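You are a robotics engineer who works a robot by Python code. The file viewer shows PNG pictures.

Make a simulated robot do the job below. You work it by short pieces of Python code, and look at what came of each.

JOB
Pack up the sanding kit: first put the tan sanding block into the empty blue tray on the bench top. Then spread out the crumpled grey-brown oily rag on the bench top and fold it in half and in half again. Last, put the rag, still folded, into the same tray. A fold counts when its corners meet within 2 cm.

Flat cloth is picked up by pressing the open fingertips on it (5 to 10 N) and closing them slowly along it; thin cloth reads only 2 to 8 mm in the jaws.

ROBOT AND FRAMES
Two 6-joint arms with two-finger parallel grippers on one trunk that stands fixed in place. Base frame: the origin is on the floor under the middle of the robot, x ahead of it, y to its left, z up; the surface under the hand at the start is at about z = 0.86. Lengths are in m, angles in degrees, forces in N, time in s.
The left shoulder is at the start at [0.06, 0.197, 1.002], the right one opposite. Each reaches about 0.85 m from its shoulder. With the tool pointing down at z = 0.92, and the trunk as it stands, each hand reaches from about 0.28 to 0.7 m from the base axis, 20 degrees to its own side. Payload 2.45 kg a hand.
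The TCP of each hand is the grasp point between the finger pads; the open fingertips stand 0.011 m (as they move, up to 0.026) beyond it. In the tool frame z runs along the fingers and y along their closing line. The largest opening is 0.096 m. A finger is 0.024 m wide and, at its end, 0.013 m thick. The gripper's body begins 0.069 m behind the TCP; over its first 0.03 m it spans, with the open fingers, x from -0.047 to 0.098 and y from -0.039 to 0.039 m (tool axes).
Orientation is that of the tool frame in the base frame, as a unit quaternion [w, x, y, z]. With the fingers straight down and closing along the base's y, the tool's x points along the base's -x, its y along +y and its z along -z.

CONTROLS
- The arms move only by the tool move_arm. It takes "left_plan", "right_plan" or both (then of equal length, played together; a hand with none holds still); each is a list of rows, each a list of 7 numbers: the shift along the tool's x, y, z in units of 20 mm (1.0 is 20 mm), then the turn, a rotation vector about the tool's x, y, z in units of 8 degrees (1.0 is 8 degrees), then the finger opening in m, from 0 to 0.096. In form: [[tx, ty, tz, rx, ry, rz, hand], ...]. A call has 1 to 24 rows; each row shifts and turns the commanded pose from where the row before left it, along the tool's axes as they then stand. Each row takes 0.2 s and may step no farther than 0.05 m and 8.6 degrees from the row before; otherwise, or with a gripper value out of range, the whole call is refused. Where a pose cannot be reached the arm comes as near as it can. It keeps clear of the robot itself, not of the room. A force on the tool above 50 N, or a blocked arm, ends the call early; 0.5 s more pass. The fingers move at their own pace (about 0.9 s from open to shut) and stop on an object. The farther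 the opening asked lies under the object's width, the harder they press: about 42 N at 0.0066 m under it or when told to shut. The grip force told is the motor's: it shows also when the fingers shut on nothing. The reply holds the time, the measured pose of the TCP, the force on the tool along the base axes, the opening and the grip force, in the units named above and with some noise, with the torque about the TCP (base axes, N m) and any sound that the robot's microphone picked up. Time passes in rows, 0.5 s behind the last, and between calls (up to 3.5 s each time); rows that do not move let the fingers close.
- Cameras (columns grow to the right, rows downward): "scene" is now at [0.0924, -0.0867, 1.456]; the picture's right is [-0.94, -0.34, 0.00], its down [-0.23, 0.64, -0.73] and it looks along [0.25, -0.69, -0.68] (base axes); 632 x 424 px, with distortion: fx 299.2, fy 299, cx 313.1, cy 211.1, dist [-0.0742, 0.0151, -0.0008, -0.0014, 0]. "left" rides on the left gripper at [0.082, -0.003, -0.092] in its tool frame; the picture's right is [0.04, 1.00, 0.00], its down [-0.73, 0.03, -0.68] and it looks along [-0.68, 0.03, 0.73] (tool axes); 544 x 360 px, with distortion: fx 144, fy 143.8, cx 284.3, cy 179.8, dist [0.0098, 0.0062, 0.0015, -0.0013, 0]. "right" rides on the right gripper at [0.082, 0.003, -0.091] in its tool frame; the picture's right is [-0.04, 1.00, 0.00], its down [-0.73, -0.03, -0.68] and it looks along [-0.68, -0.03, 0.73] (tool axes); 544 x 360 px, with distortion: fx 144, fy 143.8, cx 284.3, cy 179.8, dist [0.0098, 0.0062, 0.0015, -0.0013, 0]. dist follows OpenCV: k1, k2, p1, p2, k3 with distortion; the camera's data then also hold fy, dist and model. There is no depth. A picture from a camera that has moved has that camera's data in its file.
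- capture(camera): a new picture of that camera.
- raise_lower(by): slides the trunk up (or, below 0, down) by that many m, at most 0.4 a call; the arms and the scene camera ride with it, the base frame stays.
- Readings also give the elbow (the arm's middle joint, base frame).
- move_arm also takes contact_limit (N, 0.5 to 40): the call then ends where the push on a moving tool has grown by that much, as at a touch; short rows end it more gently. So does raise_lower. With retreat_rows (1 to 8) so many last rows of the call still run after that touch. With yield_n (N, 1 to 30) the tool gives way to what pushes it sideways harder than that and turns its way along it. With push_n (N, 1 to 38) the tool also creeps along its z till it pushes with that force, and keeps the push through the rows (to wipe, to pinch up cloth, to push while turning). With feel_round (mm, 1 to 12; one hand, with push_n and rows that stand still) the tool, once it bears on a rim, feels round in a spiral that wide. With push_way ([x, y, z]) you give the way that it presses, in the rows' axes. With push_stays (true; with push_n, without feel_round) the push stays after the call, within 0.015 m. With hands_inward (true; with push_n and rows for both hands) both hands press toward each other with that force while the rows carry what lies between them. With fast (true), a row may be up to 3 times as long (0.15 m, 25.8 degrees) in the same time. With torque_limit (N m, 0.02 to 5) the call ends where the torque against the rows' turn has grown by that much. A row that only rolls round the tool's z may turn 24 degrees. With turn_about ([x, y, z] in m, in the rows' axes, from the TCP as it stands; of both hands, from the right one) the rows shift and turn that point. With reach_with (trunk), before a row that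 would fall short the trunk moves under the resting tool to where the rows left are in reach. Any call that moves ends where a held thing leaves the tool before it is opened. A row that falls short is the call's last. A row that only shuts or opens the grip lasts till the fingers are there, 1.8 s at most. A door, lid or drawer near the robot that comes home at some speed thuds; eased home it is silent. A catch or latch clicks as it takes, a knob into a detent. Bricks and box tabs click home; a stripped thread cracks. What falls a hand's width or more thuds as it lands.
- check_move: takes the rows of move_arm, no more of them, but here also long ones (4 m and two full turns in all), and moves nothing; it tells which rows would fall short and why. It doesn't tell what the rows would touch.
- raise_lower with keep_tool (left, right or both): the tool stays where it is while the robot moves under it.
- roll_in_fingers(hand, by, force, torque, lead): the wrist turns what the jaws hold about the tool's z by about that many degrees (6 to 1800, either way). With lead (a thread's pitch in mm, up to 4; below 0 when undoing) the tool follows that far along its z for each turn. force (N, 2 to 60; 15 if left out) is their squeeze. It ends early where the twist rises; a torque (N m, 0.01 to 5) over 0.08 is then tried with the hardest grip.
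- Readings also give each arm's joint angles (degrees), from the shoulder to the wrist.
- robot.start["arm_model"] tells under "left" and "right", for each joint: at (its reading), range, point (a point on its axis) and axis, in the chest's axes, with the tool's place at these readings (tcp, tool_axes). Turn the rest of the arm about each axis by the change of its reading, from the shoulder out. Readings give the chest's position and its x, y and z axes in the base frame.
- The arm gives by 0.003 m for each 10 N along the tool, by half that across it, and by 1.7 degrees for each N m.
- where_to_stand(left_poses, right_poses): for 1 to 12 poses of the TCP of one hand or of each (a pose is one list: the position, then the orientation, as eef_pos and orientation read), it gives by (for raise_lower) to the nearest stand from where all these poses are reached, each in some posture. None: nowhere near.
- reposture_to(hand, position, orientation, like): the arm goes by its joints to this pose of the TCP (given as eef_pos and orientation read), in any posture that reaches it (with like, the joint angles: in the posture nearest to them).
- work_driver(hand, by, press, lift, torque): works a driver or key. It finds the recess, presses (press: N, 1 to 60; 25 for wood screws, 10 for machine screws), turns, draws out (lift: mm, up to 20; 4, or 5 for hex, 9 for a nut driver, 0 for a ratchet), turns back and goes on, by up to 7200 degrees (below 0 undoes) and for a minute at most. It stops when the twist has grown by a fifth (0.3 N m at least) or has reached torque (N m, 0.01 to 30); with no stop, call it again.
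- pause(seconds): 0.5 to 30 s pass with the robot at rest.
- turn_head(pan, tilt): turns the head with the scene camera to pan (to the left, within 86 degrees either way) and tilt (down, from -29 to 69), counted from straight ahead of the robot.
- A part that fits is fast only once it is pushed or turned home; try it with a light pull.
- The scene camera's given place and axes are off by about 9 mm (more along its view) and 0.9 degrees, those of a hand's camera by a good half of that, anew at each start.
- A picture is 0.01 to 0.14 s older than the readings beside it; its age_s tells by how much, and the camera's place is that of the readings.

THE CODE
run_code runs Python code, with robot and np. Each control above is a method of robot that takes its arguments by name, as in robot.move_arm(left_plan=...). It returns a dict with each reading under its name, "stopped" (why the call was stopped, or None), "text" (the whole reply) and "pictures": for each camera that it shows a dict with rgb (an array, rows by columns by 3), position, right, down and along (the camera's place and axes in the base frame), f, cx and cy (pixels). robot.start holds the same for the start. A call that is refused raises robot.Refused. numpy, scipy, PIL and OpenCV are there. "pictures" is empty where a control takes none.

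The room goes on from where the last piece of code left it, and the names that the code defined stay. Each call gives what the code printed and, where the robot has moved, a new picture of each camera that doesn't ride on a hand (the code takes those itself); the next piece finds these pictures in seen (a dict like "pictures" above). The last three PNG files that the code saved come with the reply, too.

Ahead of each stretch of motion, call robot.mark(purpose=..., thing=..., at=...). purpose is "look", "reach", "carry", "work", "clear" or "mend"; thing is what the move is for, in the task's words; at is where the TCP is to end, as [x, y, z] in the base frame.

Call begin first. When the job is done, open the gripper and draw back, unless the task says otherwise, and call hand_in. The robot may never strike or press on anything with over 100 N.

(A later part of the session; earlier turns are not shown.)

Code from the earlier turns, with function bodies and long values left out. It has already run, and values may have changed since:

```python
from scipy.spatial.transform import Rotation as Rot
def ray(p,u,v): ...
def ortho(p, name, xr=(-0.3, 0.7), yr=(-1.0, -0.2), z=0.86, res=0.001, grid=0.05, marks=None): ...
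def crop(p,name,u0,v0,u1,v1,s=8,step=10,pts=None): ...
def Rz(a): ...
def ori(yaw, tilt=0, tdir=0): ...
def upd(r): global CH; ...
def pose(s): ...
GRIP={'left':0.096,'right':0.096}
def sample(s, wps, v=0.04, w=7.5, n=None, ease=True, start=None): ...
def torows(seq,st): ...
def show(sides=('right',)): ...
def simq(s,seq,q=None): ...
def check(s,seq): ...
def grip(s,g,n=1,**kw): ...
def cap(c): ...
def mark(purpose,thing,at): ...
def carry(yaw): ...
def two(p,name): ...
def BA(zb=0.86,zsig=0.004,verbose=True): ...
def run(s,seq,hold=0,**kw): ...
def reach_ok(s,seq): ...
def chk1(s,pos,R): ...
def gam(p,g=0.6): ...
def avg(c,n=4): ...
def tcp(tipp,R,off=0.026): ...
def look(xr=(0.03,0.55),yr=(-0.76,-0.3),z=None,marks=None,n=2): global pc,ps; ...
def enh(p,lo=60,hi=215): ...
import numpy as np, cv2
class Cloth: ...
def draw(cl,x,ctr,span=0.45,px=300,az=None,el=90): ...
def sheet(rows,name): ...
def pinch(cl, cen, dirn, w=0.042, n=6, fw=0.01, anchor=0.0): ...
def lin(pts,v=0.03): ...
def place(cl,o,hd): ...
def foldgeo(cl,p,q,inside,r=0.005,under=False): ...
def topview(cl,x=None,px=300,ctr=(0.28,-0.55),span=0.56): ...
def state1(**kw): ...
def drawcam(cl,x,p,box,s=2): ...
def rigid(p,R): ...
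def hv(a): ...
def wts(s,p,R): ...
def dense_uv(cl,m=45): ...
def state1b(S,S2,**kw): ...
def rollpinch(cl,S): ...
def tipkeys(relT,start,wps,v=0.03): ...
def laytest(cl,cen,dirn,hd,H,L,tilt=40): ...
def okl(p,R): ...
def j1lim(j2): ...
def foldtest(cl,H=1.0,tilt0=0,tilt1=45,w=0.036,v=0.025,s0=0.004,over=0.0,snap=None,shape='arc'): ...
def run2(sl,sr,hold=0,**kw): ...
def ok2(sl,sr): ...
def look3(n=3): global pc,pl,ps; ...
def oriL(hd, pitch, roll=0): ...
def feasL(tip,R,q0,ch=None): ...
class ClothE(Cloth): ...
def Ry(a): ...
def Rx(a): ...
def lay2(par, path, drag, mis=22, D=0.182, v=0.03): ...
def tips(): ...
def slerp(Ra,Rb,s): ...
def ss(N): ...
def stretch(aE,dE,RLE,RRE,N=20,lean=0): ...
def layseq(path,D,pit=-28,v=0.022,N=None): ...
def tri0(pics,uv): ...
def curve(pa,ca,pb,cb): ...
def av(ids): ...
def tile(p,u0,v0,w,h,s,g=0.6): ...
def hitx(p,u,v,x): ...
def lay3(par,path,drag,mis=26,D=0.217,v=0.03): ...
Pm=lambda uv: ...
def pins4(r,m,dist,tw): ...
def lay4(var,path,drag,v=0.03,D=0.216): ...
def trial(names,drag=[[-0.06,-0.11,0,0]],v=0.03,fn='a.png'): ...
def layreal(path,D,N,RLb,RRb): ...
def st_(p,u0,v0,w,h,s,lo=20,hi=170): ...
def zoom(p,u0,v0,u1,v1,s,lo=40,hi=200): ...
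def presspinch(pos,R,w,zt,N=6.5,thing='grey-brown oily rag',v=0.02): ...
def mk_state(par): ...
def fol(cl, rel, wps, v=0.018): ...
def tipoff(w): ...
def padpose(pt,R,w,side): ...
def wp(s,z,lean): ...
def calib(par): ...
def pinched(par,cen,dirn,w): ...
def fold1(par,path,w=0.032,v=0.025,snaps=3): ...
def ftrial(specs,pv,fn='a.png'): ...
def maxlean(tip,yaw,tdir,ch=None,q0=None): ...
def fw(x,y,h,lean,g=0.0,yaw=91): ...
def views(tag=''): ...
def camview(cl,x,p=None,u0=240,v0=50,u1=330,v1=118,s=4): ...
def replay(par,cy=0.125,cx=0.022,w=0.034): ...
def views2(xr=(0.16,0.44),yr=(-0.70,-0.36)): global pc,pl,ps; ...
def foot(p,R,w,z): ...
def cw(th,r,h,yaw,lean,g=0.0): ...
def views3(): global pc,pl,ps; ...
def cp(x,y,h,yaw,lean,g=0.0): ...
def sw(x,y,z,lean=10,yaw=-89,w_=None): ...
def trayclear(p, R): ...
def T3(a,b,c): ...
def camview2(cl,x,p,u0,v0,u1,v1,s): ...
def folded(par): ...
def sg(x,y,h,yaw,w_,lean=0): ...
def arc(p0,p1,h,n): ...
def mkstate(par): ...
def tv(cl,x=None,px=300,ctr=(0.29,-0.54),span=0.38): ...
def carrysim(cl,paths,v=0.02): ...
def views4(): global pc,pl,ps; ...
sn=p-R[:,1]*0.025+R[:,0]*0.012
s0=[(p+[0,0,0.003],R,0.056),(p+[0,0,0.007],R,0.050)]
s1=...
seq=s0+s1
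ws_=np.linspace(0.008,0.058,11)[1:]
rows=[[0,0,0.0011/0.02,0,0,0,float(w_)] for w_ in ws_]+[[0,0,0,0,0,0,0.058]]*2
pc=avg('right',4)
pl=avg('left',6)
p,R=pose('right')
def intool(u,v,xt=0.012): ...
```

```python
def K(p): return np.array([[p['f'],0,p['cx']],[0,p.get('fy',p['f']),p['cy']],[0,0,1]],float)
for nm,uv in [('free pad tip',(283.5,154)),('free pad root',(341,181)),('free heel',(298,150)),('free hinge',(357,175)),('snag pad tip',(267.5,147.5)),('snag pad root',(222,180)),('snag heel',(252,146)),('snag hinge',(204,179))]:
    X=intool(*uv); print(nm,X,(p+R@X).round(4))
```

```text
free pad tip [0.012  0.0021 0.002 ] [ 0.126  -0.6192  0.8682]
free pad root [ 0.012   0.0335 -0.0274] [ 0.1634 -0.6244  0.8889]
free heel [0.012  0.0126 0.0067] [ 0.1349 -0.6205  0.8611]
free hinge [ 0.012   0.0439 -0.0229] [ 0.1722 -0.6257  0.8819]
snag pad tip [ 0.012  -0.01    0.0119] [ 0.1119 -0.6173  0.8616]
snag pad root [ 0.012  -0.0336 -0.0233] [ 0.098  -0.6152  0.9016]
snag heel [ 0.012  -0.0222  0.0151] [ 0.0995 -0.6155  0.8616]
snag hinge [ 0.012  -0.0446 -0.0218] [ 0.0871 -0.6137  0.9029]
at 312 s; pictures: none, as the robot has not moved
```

```python
p,R=pose('right'); piv=p+R@np.array([0,0.0126,0.0067])
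ax=np.cross(R[:,2],[0,0,-1.0]); ax=-ax/np.linalg.norm(ax)
seq=[]
for a in (4,8,12,15,17):
    Q=Rot.from_rotvec(ax*np.radians(a)).as_matrix(); seq.append((piv+Q@(p-piv),Q@R,0.058))
print(seq[-1][1][:,2],reach_ok('right',seq))
r=run('right',seq,hold=2,push_n=12,push_way=list(map(float,R.T@np.array([0,0,-1.0]))))
p,R=pose('right')
seq=[(p-R[:,1]*(w_-0.058)/2+R[:,2]*(tipoff(0.058)-tipoff(w_)),R,float(w_)) for w_ in np.linspace(0.058,0.086,8)[1:]]
r=run('right',seq,hold=2,push_n=14,push_way=list(map(float,R.T@np.array([0,0,-1.0]))))
pc=avg('right',4); crop(gam(pc,0.6),'c.png',180,80,380,230,s=6,step=10)
pl=avg('left',6); crop(gam(pl,0.6),'b.png',235,30,335,122,s=10,step=5)
```

```text
[-0.51653686  0.06855698 -0.85351603] True
right p [ 0.1263 -0.631   0.8673] z [-0.51  0.07 -0.86] y [ 0.85 -0.12 -0.52] F [1.1, -1.6, 13.2] w 0.0598 gf 2.2 q [66.0, 23.7, 0.0, 90.8, -36.6, 69.8, 51.6]
t 313.6 stopped None chest z 1.0006 ["right joints allow a turn about the tool's z of: [120.0, -220.0]"]
right p [ 0.1135 -0.6277  0.8656] z [-0.49  0.07 -0.87] y [ 0.86 -0.12 -0.5 ] F [2.0, -0.8, 13.1] w 0.0877 gf 0.7 q [68.0, 22.2, 0.0, 93.2, -36.4, 67.1, 50.3]
t 315.6 stopped None chest z 1.0006 ["right joints allow a turn about the tool's z of: [120.0, -220.0]"]
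at 316 s; pictures: scene, c.png, b.png
```

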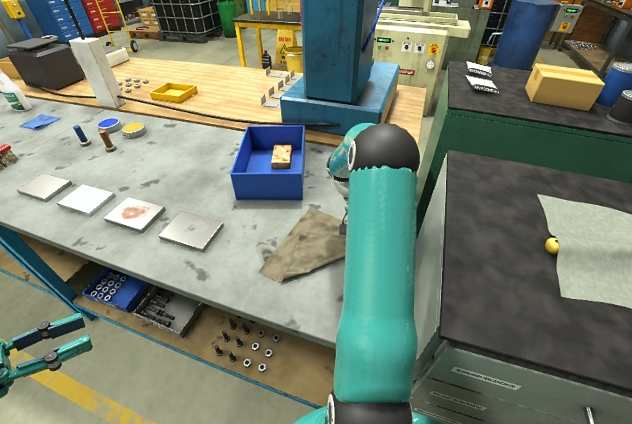

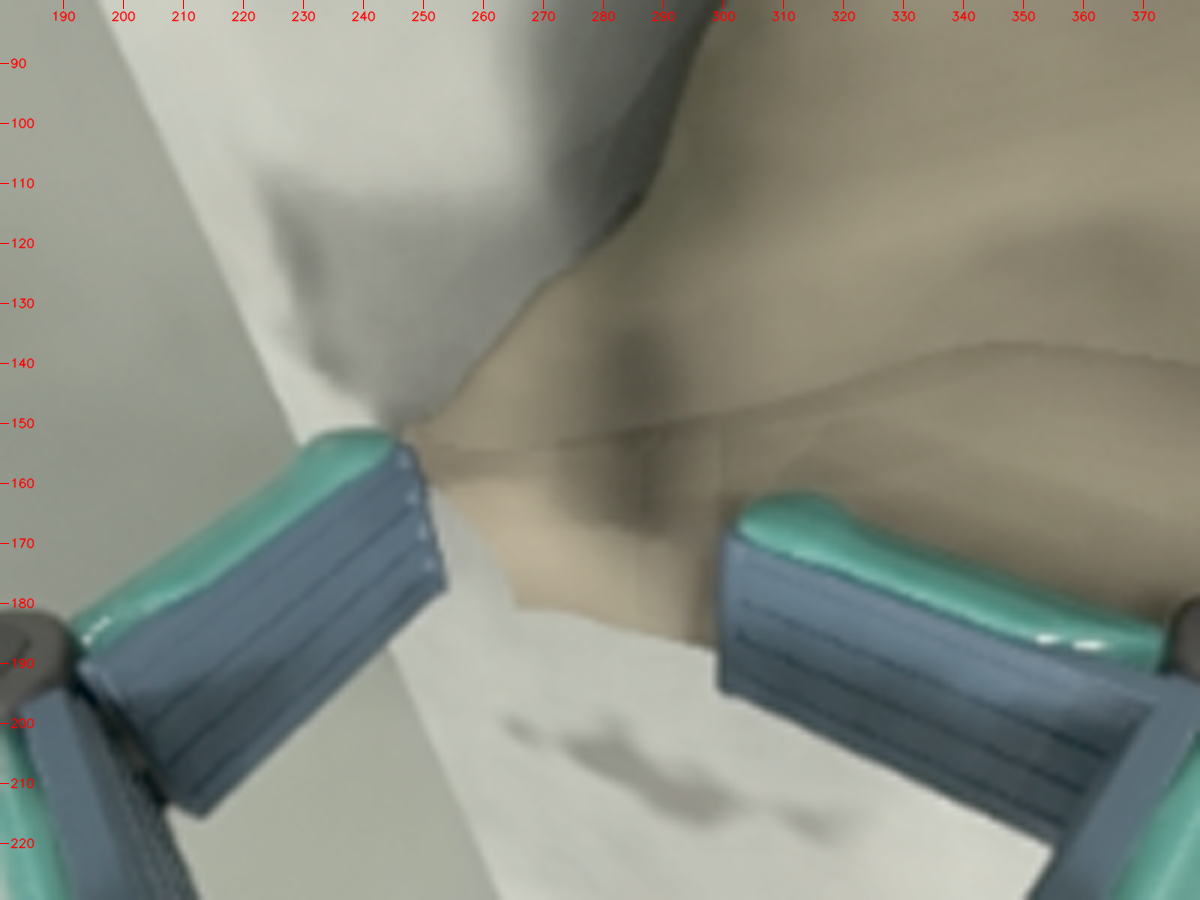

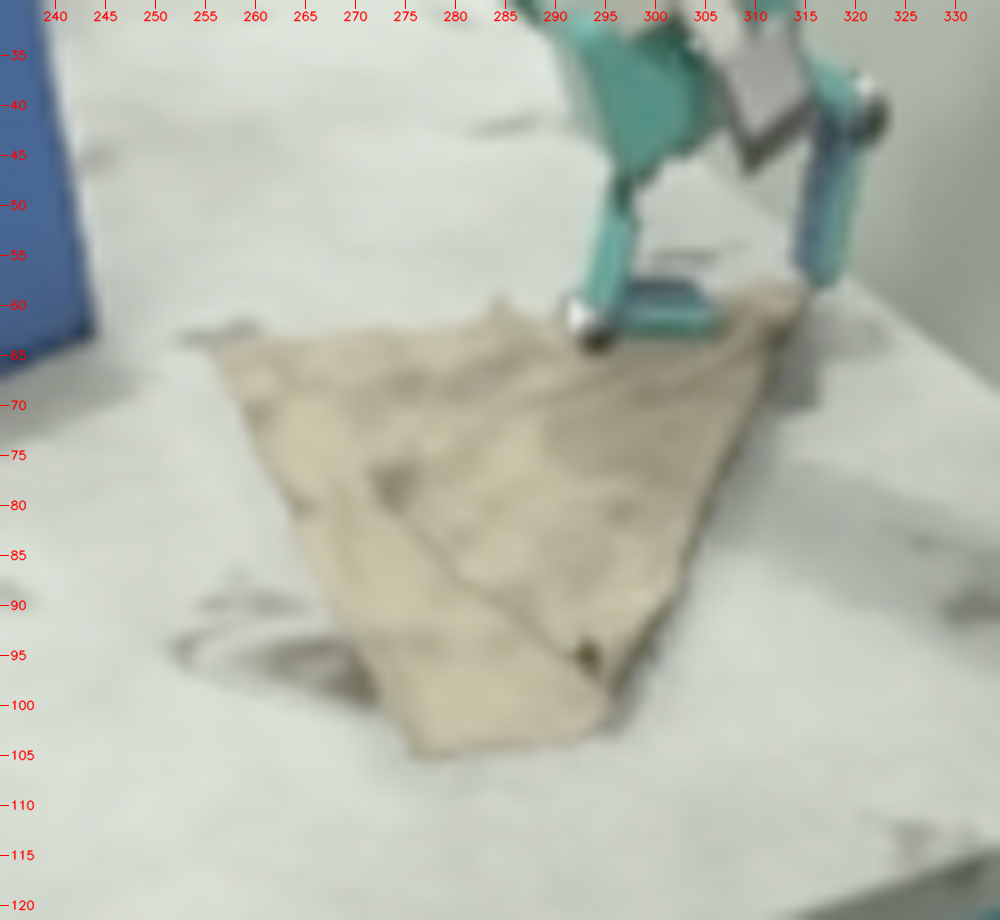

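```python
show(('left','right'))
ps=avg('scene',4); ortho(ps,'a.png',xr=(0.06,0.42),yr=(-0.72,-0.36),z=0.863,res=0.0004,grid=0.02)
for P_ in [(0.32,-0.465),(0.29,-0.49),(0.26,-0.52)]:
    for hd_ in (-100,-115,-130):
        for pit in (30,40,50):
            R=oriL(hd_,pit); tip=np.r_[P_,0.8635+0.012*np.cos(np.radians(pit))]
            seq=sample('left',[(tcp(tip,R)+[0,0,0.04],R,0.0),(tcp(tip,R),R,0.0)],v=0.045)
            rows=torows([seq[i] for i in np.unique(np.linspace(0,len(seq)-1,12).round().astype(int))],pose('left'))
            t=robot.check_move(left_plan=rows)['text']; print(P_,hd_,pit,'OK' if 'every row is in reach' in t else t[:110].replace('\n',' '),simq('left',seq)[-1].round())
```

```text
left p [ 0.5018 -0.1318  1.03  ] z [-0.45 -0.84 -0.31] y [-0.88  0.47  0.  ] F [0.1, 1.0, -0.3] w 0.0338 gf 0.0 q [-17.2, 57.1, 0.0, 62.3, 51.9, 85.1, 68.6]
right p [ 0.1135 -0.6277  0.8656] z [-0.49  0.07 -0.87] y [ 0.86 -0.12 -0.5 ] F [2.0, -0.8, 13.1] w 0.0877 gf 0.7 q [68.0, 22.2, 0.0, 93.2, -36.4, 67.1, 50.3]
t 315.6 stopped None chest z 1.0006 ["right joints allow a turn about the tool's z of: [120.0, -220.0]"]
(0.32, -0.465) -100 30 left hand would fall short: row 5, 6, 7, 8, 9, 10, 11, 12 (row 5: the arm would meet the robot's body; short b [-49. 109.   0.  48. 131.  85.  21.   0.]
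(0.32, -0.465) -100 40 left hand would fall short: row 5, 6, 7, 8, 9, 10, 11, 12 (row 5: the arm would meet the robot's body; short b [-50. 118.   0.  33. 136.  87.  25.   7.]
(0.32, -0.465) -100 50 left hand would fall short: row 5, 6, 7, 8, 9, 10, 11, 12 (row 5: the arm would meet the robot's body; short b [-52. 118.   0.  36. 142.  90.  23.  25.]
(0.32, -0.465) -115 30 left hand would fall short: row 4, 5, 6, 7, 8, 9, 10, 11, 12 (row 4: the arm would meet the robot's body; shor [-45. 118.   0.  23. 116.  82.  44.   7.]
(0.32, -0.465) -115 40 left hand would fall short: row 4, 5, 6, 7, 8, 9, 10, 11, 12 (row 4: the arm would meet the robot's body; shor [-47. 118.   0.  28. 124.  85.  39.  20.]
(0.32, -0.465) -115 50 left hand would fall short: row 4, 5, 6, 7, 8, 9, 10, 11, 12 (row 4: the arm would meet the robot's body; shor [-49. 118.   0.  32. 132.  88.  36.  35.]
(0.32, -0.465) -130 30 left hand would fall short: row 4, 5, 6, 7, 8, 9, 10, 11, 12 (row 4: the arm would meet the robot's body; shor [-44. 118.   0.  18. 108.  81.  57.  28.]
(0.32, -0.465) -130 40 left hand would fall short: row 4, 5, 6, 7, 8, 9, 10, 11, 12 (row 4: the arm would meet the robot's body; shor [-45. 118.   0.  24. 117.  84.  52.  38.]
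(0.32, -0.465) -130 50 left hand would fall short: row 4, 5, 6, 7, 8, 9, 10, 11, 12 (row 4: the arm would meet the robot's body; shor [-47. 118.   0.  29. 125.  87.  49.  50.]
(0.29, -0.49) -100 30 left hand would fall short: row 4, 5, 6, 7, 8, 9, 10, 11, 12 (row 4: the arm would meet the robot's body; shor [-54. 111.   0.  44. 135.  83.  21.   0.]
(0.29, -0.49) -100 40 left hand would fall short: row 4, 5, 6, 7, 8, 9, 10, 11, 12 (row 4: the arm would meet the robot's body; shor [-55. 118.   0.  34. 140.  85.  22.  10.]
(0.29, -0.49) -100 50 left hand would fall short: row 4, 5, 6, 7, 8, 9, 10, 11, 12 (row 4: the arm would meet the robot's body; shor [-57. 118.   0.  36. 146.  87.  21.  28.]
(0.29, -0.49) -115 30 left hand would fall short: row 4, 5, 6, 7, 8, 9, 10, 11, 12 (row 4: the arm would meet the robot's body; shor [-50. 118.   0.  24. 120.  79.  42.   9.]
(0.29, -0.49) -115 40 left hand would fall short: row 4, 5, 6, 7, 8, 9, 10, 11, 12 (row 4: the arm would meet the robot's body; shor [-52. 118.   0.  29. 128.  82.  37.  23.]
(0.29, -0.49) -115 50 left hand would fall short: row 4, 5, 6, 7, 8, 9, 10, 11, 12 (row 4: the arm would meet the robot's body; shor [-54. 118.   0.  33. 136.  85.  34.  38.]
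(0.29, -0.49) -130 30 left hand would fall short: row 4, 5, 6, 7, 8, 9, 10, 11, 12 (row 4: the arm would meet the robot's body; shor [-48. 118.   0.  19. 111.  78.  54.  30.]
(0.29, -0.49) -130 40 left hand would fall short: row 4, 5, 6, 7, 8, 9, 10, 11, 12 (row 4: the arm would meet the robot's body; shor [-50. 118.   0.  25. 120.  81.  50.  40.]
(0.29, -0.49) -130 50 left hand would fall short: row 4, 5, 6, 7, 8, 9, 10, 11, 12 (row 4: the arm would meet the robot's body; shor [-52. 118.   0.  29. 128.  84.  47.  52.]
(0.26, -0.52) -100 30 left hand would fall short: row 4, 5, 6, 7, 8, 9, 10, 11, 12 (row 4: the arm would meet the robot's body; shor [-59. 116.   0.  35. 140.  78.  22.   0.]
(0.26, -0.52) -100 40 left hand would fall short: row 4, 5, 6, 7, 8, 9, 10, 11, 12 (row 4: the arm would meet the robot's body; shor [-60. 118.   0.  34. 145.  80.  21.  16.]
(0.26, -0.52) -100 50 left hand would fall short: row 4, 5, 6, 7, 8, 9, 10, 11, 12 (row 4: the arm would meet the robot's body; shor [-62. 118.   0.  36. 150.  83.  19.  35.]
(0.26, -0.52) -115 30 left hand would fall short: row 4, 5, 6, 7, 8, 9, 10, 11, 12 (row 4: the arm would meet the robot's body; shor [-55. 118.   0.  25. 124.  75.  39.  14.]
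(0.26, -0.52) -115 40 left hand would fall short: row 4, 5, 6, 7, 8, 9, 10, 11, 12 (row 4: the arm would meet the robot's body; shor [-57. 118.   0.  29. 133.  78.  35.  28.]
(0.26, -0.52) -115 50 left hand would fall short: row 4, 5, 6, 7, 8, 9, 10, 11, 12 (row 4: the arm would meet the robot's body; shor [-59. 118.   0.  32. 140.  81.  33.  44.]
(0.26, -0.52) -130 30 left hand would fall short: row 4, 5, 6, 7, 8, 9, 10, 11, 12 (row 4: the arm would meet the robot's body; shor [-53. 118.   0.  20. 115.  74.  53.  34.]
(0.26, -0.52) -130 40 left hand would fall short: row 4, 5, 6, 7, 8, 9, 10, 11, 12 (row 4: the arm would meet the robot's body; shor [-55. 118.   0.  25. 123.  77.  48.  45.]
(0.26, -0.52) -130 50 left hand would fall short: row 4, 5, 6, 7, 8, 9, 10, 11, 12 (row 4: the arm would meet the robot's body; shor [-56. 118.   0.  29. 132.  80.  46.  57.]
at 316 s; pictures: scene, a.png
```

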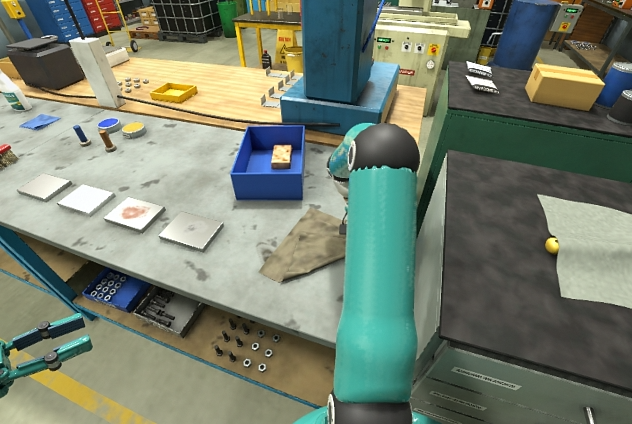

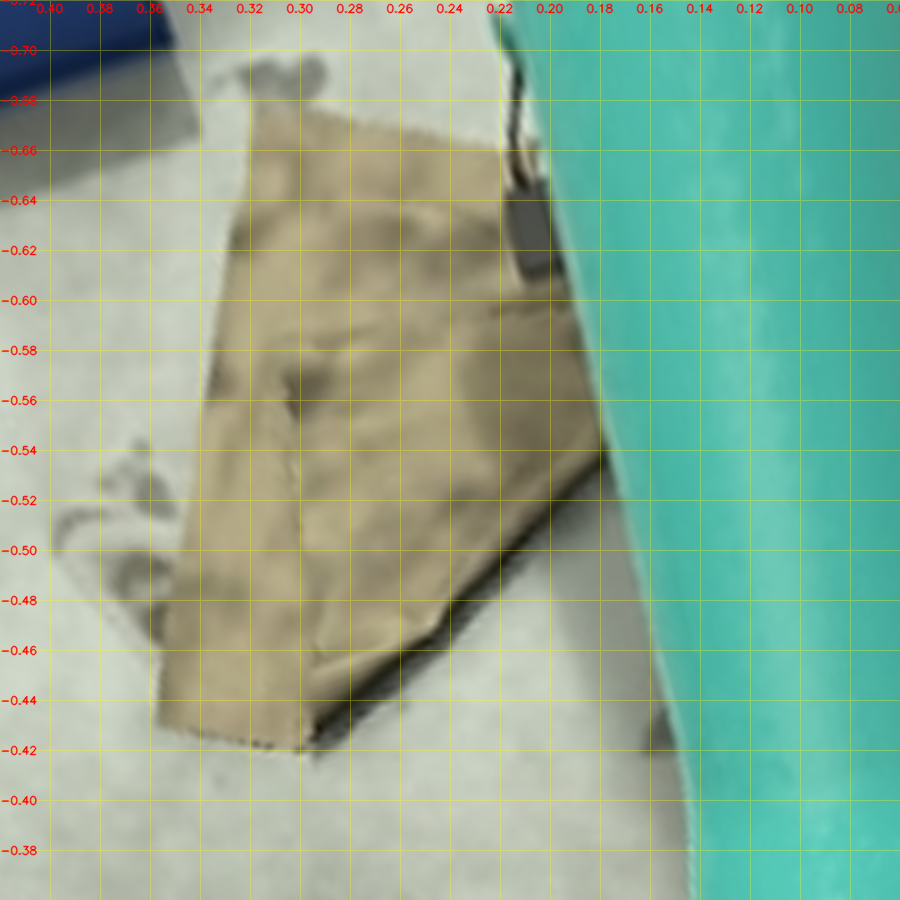

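```python
for P_ in [(0.34,-0.445),(0.31,-0.47)]:
    for hd_ in (-80,-95,-110):
        for pit in (22,30,40):
            R=oriL(hd_,-pit); tip=np.r_[P_,0.8635+0.012*np.cos(np.radians(pit))]
            seq=sample('left',[(tcp(tip,R)+[0,0,0.04],R,0.0),(tcp(tip,R),R,0.0)],v=0.045)
            rows=torows([seq[i] for i in np.unique(np.linspace(0,len(seq)-1,12).round().astype(int))],pose('left'))
            t=robot.check_move(left_plan=rows)['text']; print(P_,hd_,pit,'OK' if 'every row is in reach' in t else t[27:].replace('\n',' ')[:330],simq('left',seq)[-1].round())
```

```text
(0.34, -0.445) -80 22  row 5, 6, 7, 8, 9, 10, 11, 12 (row 5: the arm would meet the robot's body; short by 0.035 m and 3.0 degrees; no clear posture reaches the last pose from here; with reach_with the robot looks for a place from which the rows are in reach) [-58.  69.   0.  92. 151.  32.   7.   0.]
(0.34, -0.445) -80 30  row 4, 5, 6, 7, 8, 9, 10, 11, 12 (row 4: the arm would meet the robot's body; short by 0.006 m and 1.0 degrees; no clear posture reaches the last pose from here; with reach_with the robot looks for a place from which the rows are in reach) [-59.  68.   0.  89. 143.  19.  17.   0.]
(0.34, -0.445) -80 40  row 4, 5, 6, 7, 8, 9, 10, 11, 12 (row 4: the arm would meet the robot's body; short by 0.013 m and 1.0 degrees; no clear posture reaches the last pose from here; with reach_with the robot looks for a place from which the rows are in reach) [-61.  67.   0.  81.  74.   7.  87.   0.]
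(0.34, -0.445) -95 22  row 4, 5, 6, 7, 8, 9, 10, 11, 12 (row 4: the arm would meet the robot's body; short by 0.003 m and 0.0 degrees; no clear posture reaches the last pose from here; with reach_with the robot looks for a place from which the rows are in reach) [-51.  72.   0.  83. 111.  34.  34.   0.]
(0.34, -0.445) -95 30  row 4, 5, 6, 7, 8, 9, 10, 11, 12 (row 4: the arm would meet the robot's body; short by 0.009 m and 1.0 degrees; no clear posture reaches the last pose from here; with reach_with the robot looks for a place from which the rows are in reach) [-53.  70.   0.  80.  93.  26.  53.   0.]
(0.34, -0.445) -95 40  row 4, 5, 6, 7, 8, 9, 10, 11, 12 (row 4: the arm would meet the robot's body; short by 0.017 m and 1.0 degrees; no clear posture reaches the last pose from here; with reach_with the robot looks for a place from which the rows are in reach) [-56.  70.   0.  73.  56.  24.  92.   0.]
(0.34, -0.445) -110 22  row 4, 5, 6, 7, 8, 9, 10, 11, 12 (row 4: the arm would meet the robot's body; short by 0.011 m and 0.0 degrees; no clear posture reaches the last pose from here; with reach_with the robot looks for a place from which the rows are in reach) [-47.  78.   0.  67.  79.  46.  57.   0.]
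(0.34, -0.445) -110 30  row 4, 5, 6, 7, 8, 9, 10, 11, 12 (row 4: the arm would meet the robot's body; short by 0.015 m and 0.0 degrees; no clear posture reaches the last pose from here; with reach_with the robot looks for a place from which the rows are in reach) [-49.  77.   0.  64.  66.  42.  71.   0.]
(0.34, -0.445) -110 40  row 4, 5, 6, 7, 8, 9, 10, 11, 12 (row 4: the arm would meet the robot's body; short by 0.023 m and 1.0 degrees; no clear posture reaches the last pose from here; with reach_with the robot looks for a place from which the rows are in reach) [-52.  77.   0.  57.  46.  43.  92.   0.]
(0.31, -0.47) -80 22  row 5, 6, 7, 8, 9, 10, 11, 12 (row 5: the arm would meet the robot's body; short by 0.061 m and 5.0 degrees; no clear posture reaches the last pose from here; with reach_with the robot looks for a place from which the rows are in reach) [-62.  71.   0.  90. 157.  30.   5.   0.]
(0.31, -0.47) -80 30  row 5, 6, 7, 8, 9, 10, 11, 12 (row 5: the arm would meet the robot's body; short by 0.066 m and 6.0 degrees; no clear posture reaches the last pose from here; with reach_with the robot looks for a place from which the rows are in reach) [-64.  69.   0.  86. 150.  17.  13.   0.]
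(0.31, -0.47) -80 40  row 4, 5, 6, 7, 8, 9, 10, 11, 12 (row 4: the arm would meet the robot's body; short by 0.007 m and 1.0 degrees; no clear posture reaches the last pose from here; with reach_with the robot looks for a place from which the rows are in reach) [-65.  69.   0.  78.  62.   6. 102.   0.]
(0.31, -0.47) -95 22  row 5, 6, 7, 8, 9, 10, 11, 12 (row 5: the arm would meet the robot's body; short by 0.064 m and 4.0 degrees; no clear posture reaches the last pose from here; with reach_with the robot looks for a place from which the rows are in reach) [-56.  73.   0.  82. 116.  32.  33.   0.]
(0.31, -0.47) -95 30  row 4, 5, 6, 7, 8, 9, 10, 11, 12 (row 4: the arm would meet the robot's body; short by 0.003 m and 0.0 degrees; no clear posture reaches the last pose from here; with reach_with the robot looks for a place from which the rows are in reach) [-58.  72.   0.  78.  97.  24.  53.   0.]
(0.31, -0.47) -95 40  row 4, 5, 6, 7, 8, 9, 10, 11, 12 (row 4: the arm would meet the robot's body; short by 0.009 m and 1.0 degrees; no clear posture reaches the last pose from here; with reach_with the robot looks for a place from which the rows are in reach) [-60.  72.   0.  70.  56.  22.  96.   0.]
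(0.31, -0.47) -110 22  row 4, 5, 6, 7, 8, 9, 10, 11, 12 (row 4: the arm would meet the robot's body; short by 0.016 m and 0.0 degrees; no clear posture reaches the last pose from here; with reach_with the robot looks for a place from which the rows are in reach) [-51.  79.   0.  66.  83.  43.  57.   0.]
(0.31, -0.47) -110 30  row 4, 5, 6, 7, 8, 9, 10, 11, 12 (row 4: the arm would meet the robot's body; short by 0.009 m and 0.0 degrees; no clear posture reaches the last pose from here; with reach_with the robot looks for a place from which the rows are in reach) [-53.  78.   0.  63.  68.  40.  72.   0.]
(0.31, -0.47) -110 40  row 4, 5, 6, 7, 8, 9, 10, 11, 12 (row 4: the arm would meet the robot's body; short by 0.016 m and 1.0 degrees; no clear posture reaches the last pose from here; with reach_with the robot looks for a place from which the rows are in reach) [-56.  78.   0.  56.  46.  41.  95.   0.]
at 316 s; pictures: scene
```

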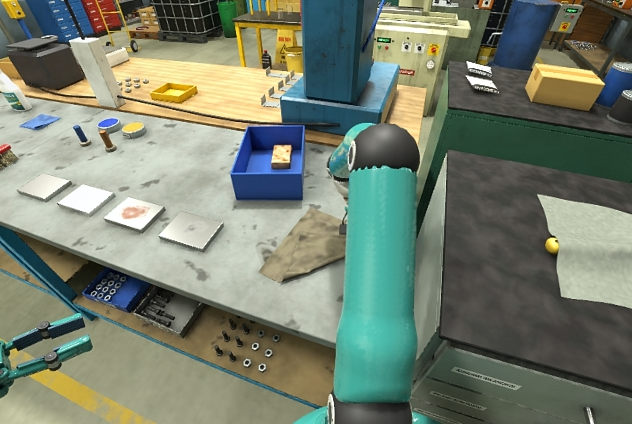

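```python
p,R=pose('right')
s0=[(p+R[:,1]*0.007+[0,0,0.001]-R[:,2]*0.002,R,0.074),(p+R[:,1]*0.012+[0,0,0.008]-R[:,2]*0.004,R,0.060),(p+R[:,1]*0.008+[0,0,0.020]-R[:,2]*0.004,R,0.048)]
GRIP['right']=0.048
s1=sample('right',[sg(0.097,-0.613,0.030,-99,0.030,20),sg(0.097,-0.613,0.019,-100,0.012,9),sg(0.097,-0.613,0.008,-100,0.007,2.5)],v=0.012,w=5,start=s0[-1][:2])
seq=s0+s1; print(len(seq),reach_ok('right',seq))
mark('mend','grey-brown oily rag',seq[-1][0])
r=run('right',seq,hold=1)
pc=avg('right',4); crop(gam(pc,0.6),'c.png',220,80,350,200,s=8,step=10)
pl=avg('left',6); crop(gam(pl,0.6),'b.png',235,30,335,122,s=10,step=5)
```

```text
11 True
right p [ 0.0968 -0.6275  0.8891] z [-0.07  0.01 -1.  ] y [ 0.98 -0.17 -0.07] F [-0.3, 0.3, -0.7] w 0.0043 gf 0.1 q [82.1, 10.4, 0.0, 101.1, -8.4, 50.2, 23.0]
t 318.9 stopped None chest z 0.9997 ["right joints allow a turn about the tool's z of: [150.0, -190.0]"]
at 319 s; pictures: scene, c.png, b.png
```

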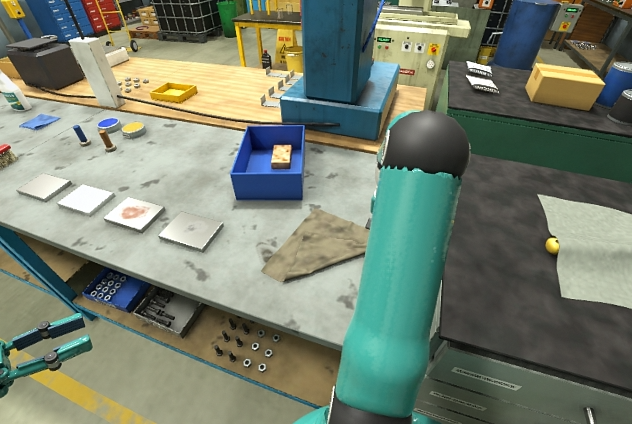

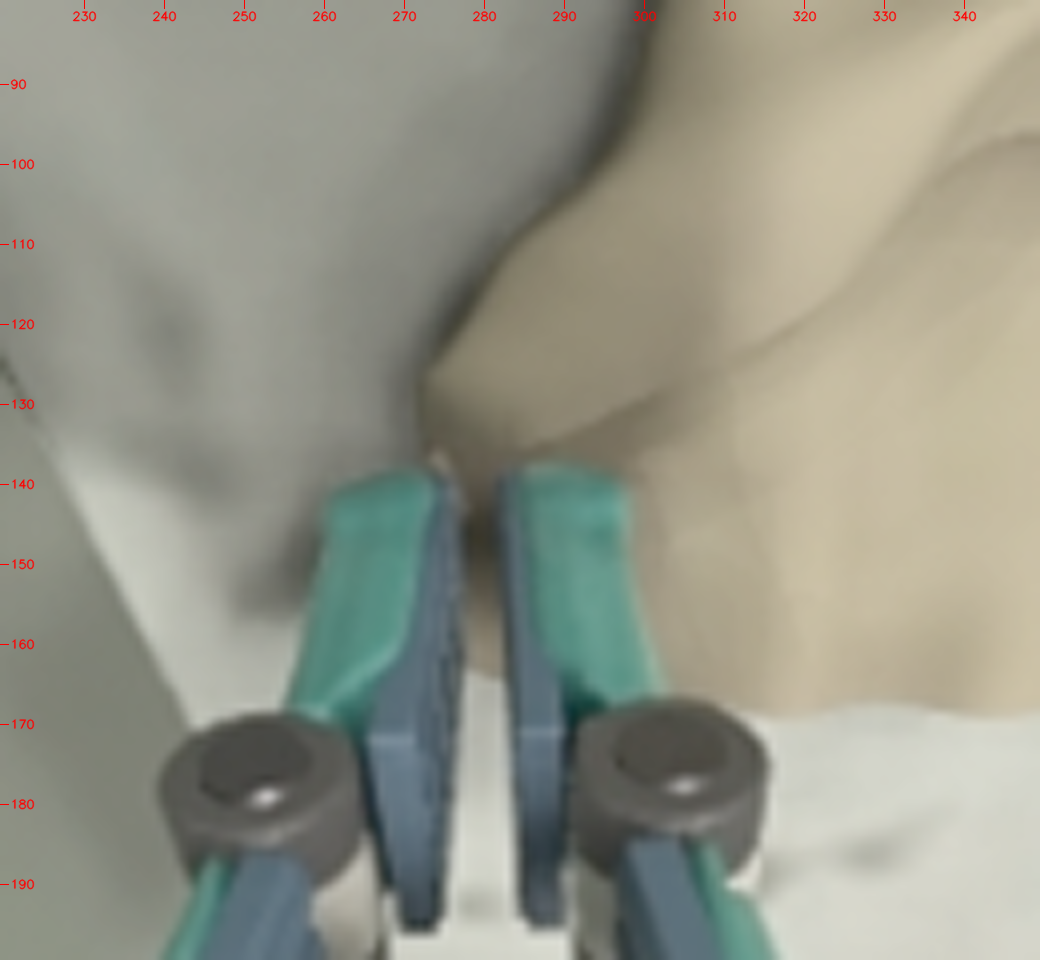

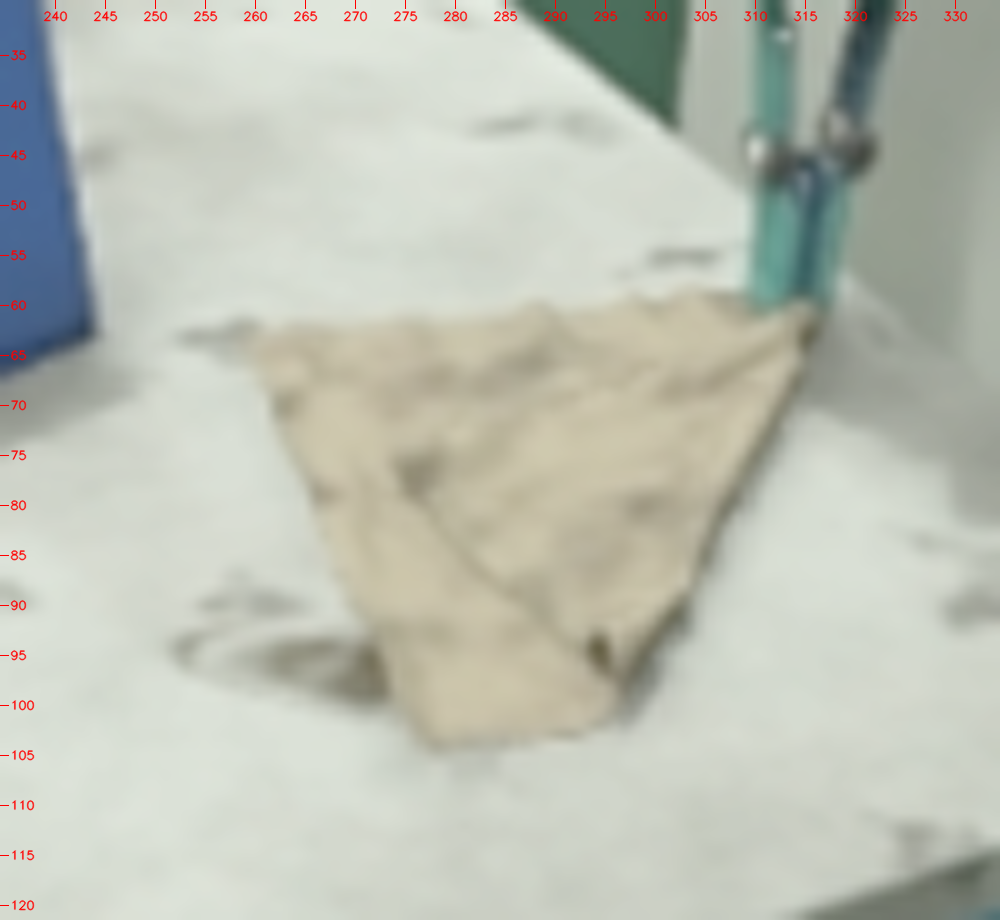

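```python
R=ori(-100,1.5,-190); p,_=pose('right')
r=run('right',[(np.array([p[0]+0.001,p[1],0.8885]),R,0.008),(np.array([p[0]+0.001,p[1],0.8865]),R,0.008),(np.array([p[0]+0.001,p[1],0.8845]),R,0.008)],hold=4,push_n=22)
p,R=pose('right')
seq=[(p-R[:,1]*(w_-0.008)/2*1.05+R[:,2]*(tipoff(0.008)-tipoff(w_)),R,float(w_)) for w_ in np.linspace(0.008,0.040,9)[1:]]
r=run('right',seq,hold=2,push_n=22)
pc=avg('right',4); crop(gam(pc,0.6),'c.png',210,80,360,210,s=8,step=10)
pl=avg('left',6); crop(gam(pl,0.6),'b.png',235,30,335,122,s=10,step=5)
```

```text
right p [ 0.0978 -0.6287  0.887 ] z [-0.02 -0.01 -1.  ] y [ 0.98 -0.18 -0.01] F [0.5, -0.2, 20.5] w 0.0015 gf 0.4 q [83.5, 10.1, 0.0, 102.2, -4.3, 47.6, 19.2]
t 321.4 stopped None chest z 1.0014 ["right joints allow a turn about the tool's z of: [150.0, -190.0]"]
right p [ 0.0821 -0.6249  0.8747] z [-0.02 -0.01 -1.  ] y [ 0.98 -0.18 -0.02] F [2.5, 0.3, 21.1] w 0.0441 gf 12.5 q [86.0, 10.6, 0.0, 104.0, -3.5, 45.2, 16.4]
t 324.0 stopped None chest z 1.0015 ["right joints allow a turn about the tool's z of: [150.0, -190.0]"]
at 324 s; pictures: scene, c.png, b.png
```

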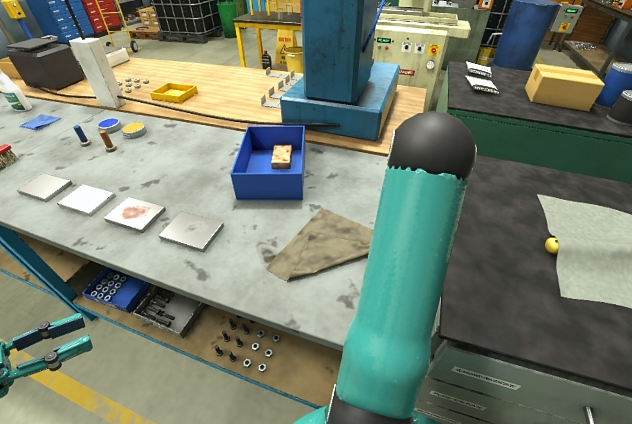

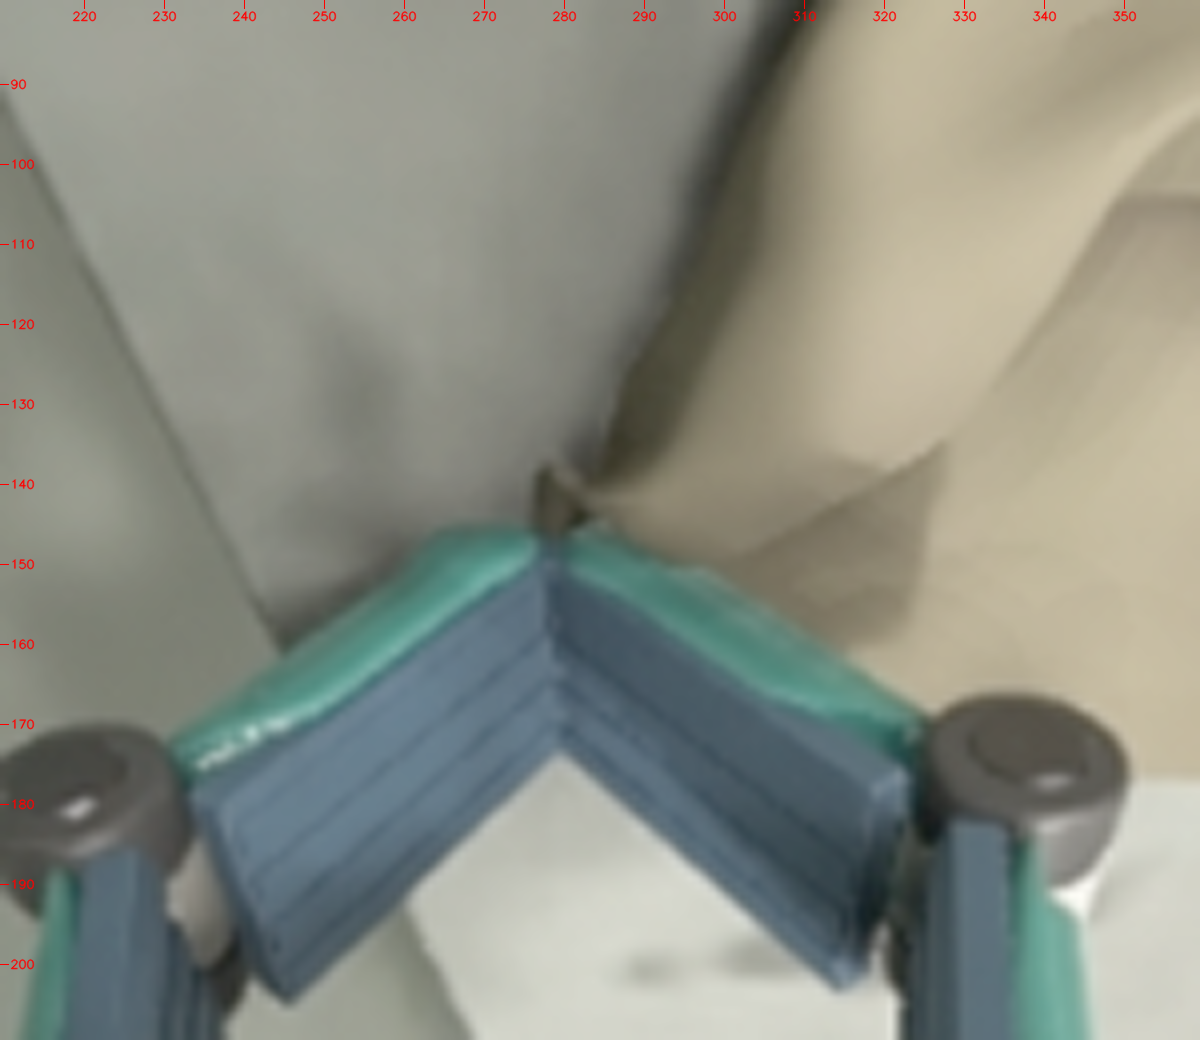

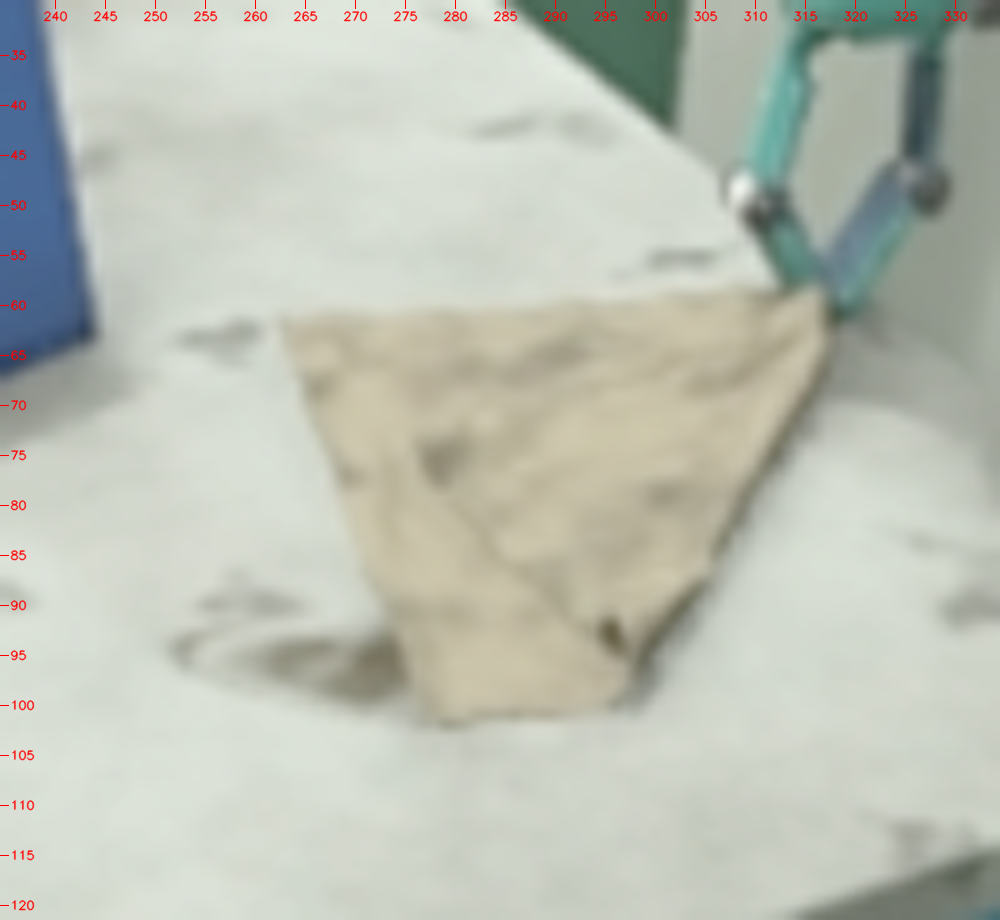

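```python
p,R=pose('right')
seq=[(p+[0.001,0,0.004],R,0.036),(p+[0.003,0,0.009],R,0.026),(p+[0.006,0,0.015],R,0.018),(p+[0.012,0,0.026],R,0.018),(p+[0.02,0,0.036],R,0.018)]
mark('mend','grey-brown oily rag',seq[-1][0])
r=run('right',seq,hold=1)
pc=avg('right',8); crop(gam(pc,0.6),'c.png',230,100,330,190,s=11,step=5)
pl=avg('left',6); crop(gam(pl,0.6),'b.png',235,30,335,122,s=10,step=5)
def leftok(tip,hd_,pit,roll=0):
    R=oriL(hd_,pit,roll); seq=sample('left',[(tcp(tip,R)+[0,0.02,0.04],R,0.0),(tcp(tip,R),R,0.0)],v=0.045)
    rows=torows([seq[i] for i in np.unique(np.linspace(0,len(seq)-1,8).round().astype(int))],pose('left'))
    return 'every row is in reach' in robot.check_move(left_plan=rows)['text']
for hd_,pit in ((-60,-20),(-75,-20),(-90,-20),(-110,-20),(-75,0),(-90,0)):
    out=[]
    for x in (0.40,0.46,0.52,0.58):
        lo,hi=-0.5,-0.16
        for _ in range(5):
            m=(lo+hi)/2
            if leftok([x,m,0.875],hd_,pit): hi=m
            else: lo=m
        out.append((x,round(hi,3)))
    print(hd_,pit,out)
```

```text
right p [ 0.1002 -0.6264  0.9019] z [-0.02  0.   -1.  ] y [ 0.98 -0.18 -0.02] F [-0.1, -0.2, 0.6] w 0.0213 gf 0.0 q [83.0, 8.3, 0.0, 101.4, -4.4, 50.9, 19.5]
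t 325.8 stopped stopped in row 6 (right hand): the held thing left the tool; the commanded pose is now the measured one chest z 1.0003 ["right joints allow a turn about the tool's z of: [150.0, -190.0]", 'stopped in row 6 (right hand): the held thing left the tool; the commanded pose is now the measured one']
-60 -20 [(0.4, -0.203), (0.46, -0.245), (0.52, -0.266), (0.58, -0.287)]
-75 -20 [(0.4, -0.266), (0.46, -0.287), (0.52, -0.309), (0.58, -0.33)]
-90 -20 [(0.4, -0.298), (0.46, -0.319), (0.52, -0.33), (0.58, -0.33)]
-110 -20 [(0.4, -0.309), (0.46, -0.319), (0.52, -0.309), (0.58, -0.192)]
-75 0 [(0.4, -0.266), (0.46, -0.298), (0.52, -0.319), (0.58, -0.33)]
-90 0 [(0.4, -0.309), (0.46, -0.33), (0.52, -0.341), (0.58, -0.33)]
at 326 s; pictures: scene, c.png, b.png
```

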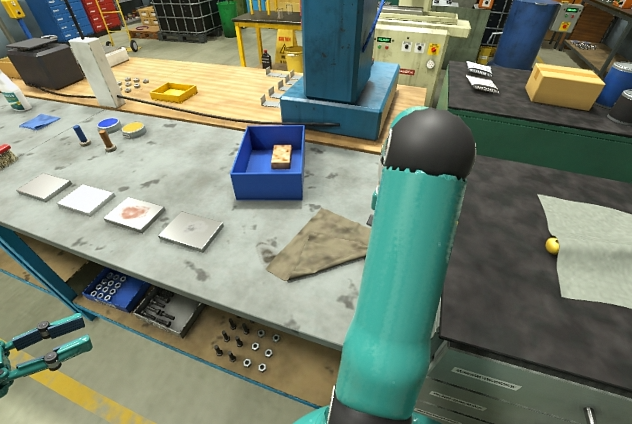

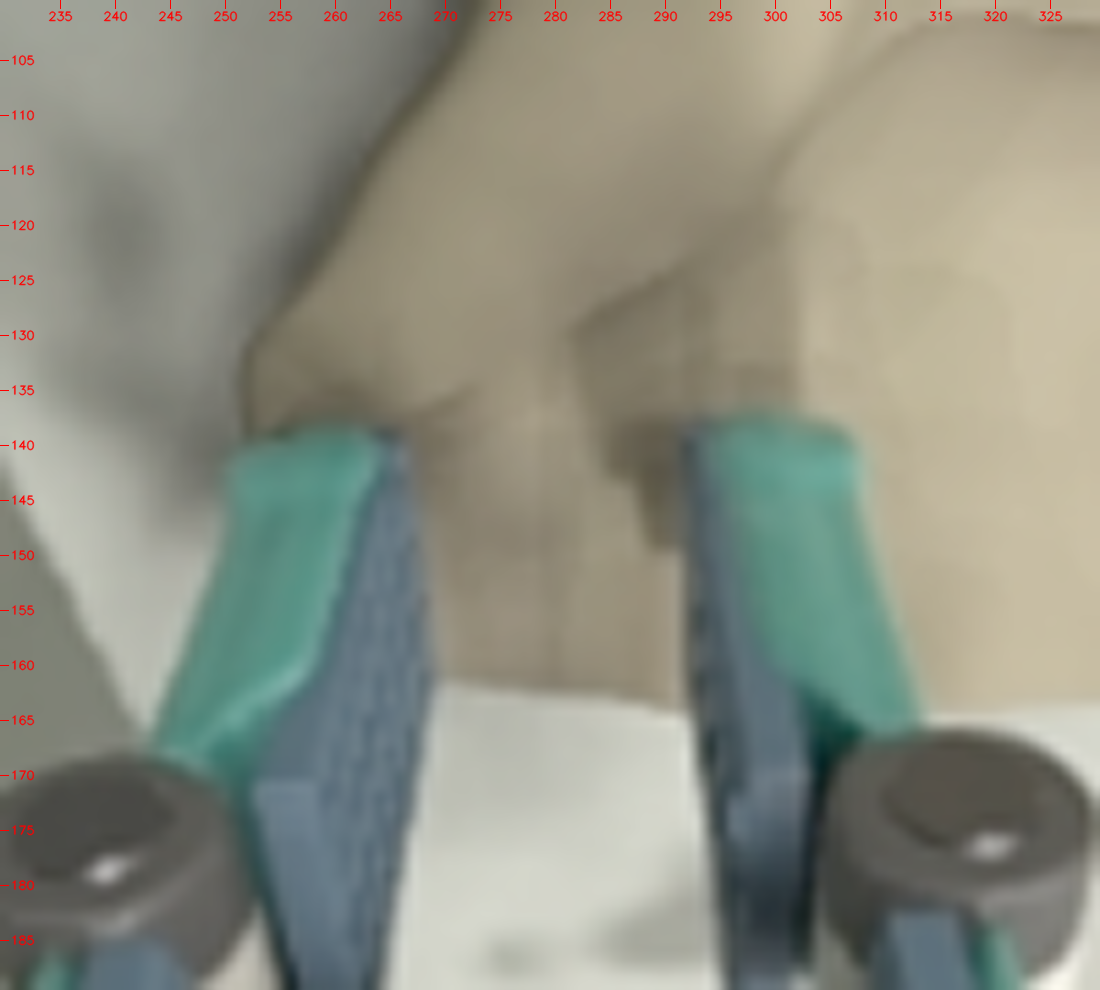

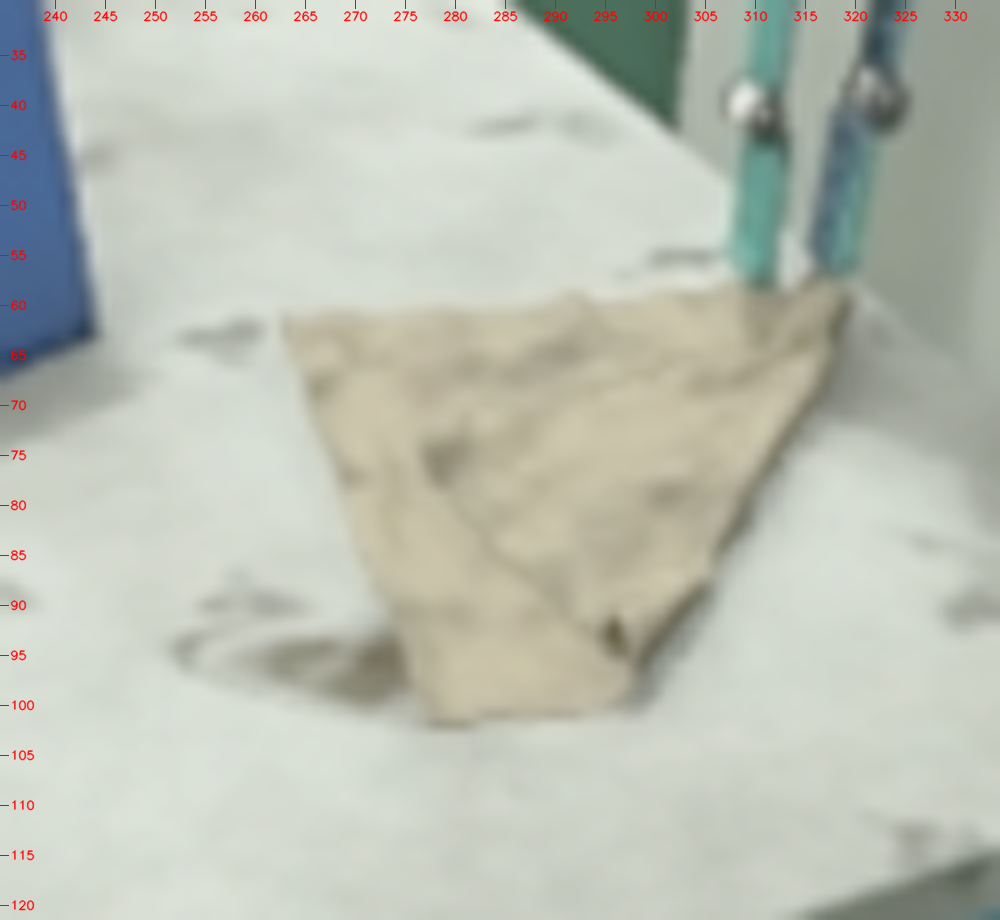

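```python
views4(); show()
```

```text
right p [ 0.1002 -0.6264  0.9019] z [-0.02  0.   -1.  ] y [ 0.98 -0.18 -0.02] F [-0.1, -0.2, 0.6] w 0.0213 gf 0.0 q [83.0, 8.3, 0.0, 101.4, -4.4, 50.9, 19.5]
t 325.8 stopped stopped in row 6 (right hand): the held thing left the tool; the commanded pose is now the measured one chest z 1.0003 ["right joints allow a turn about the tool's z of: [150.0, -190.0]", 'stopped in row 6 (right hand): the held thing left the tool; the commanded pose is now the measured one']
at 326 s; pictures: c.png, b.png, a.png
```

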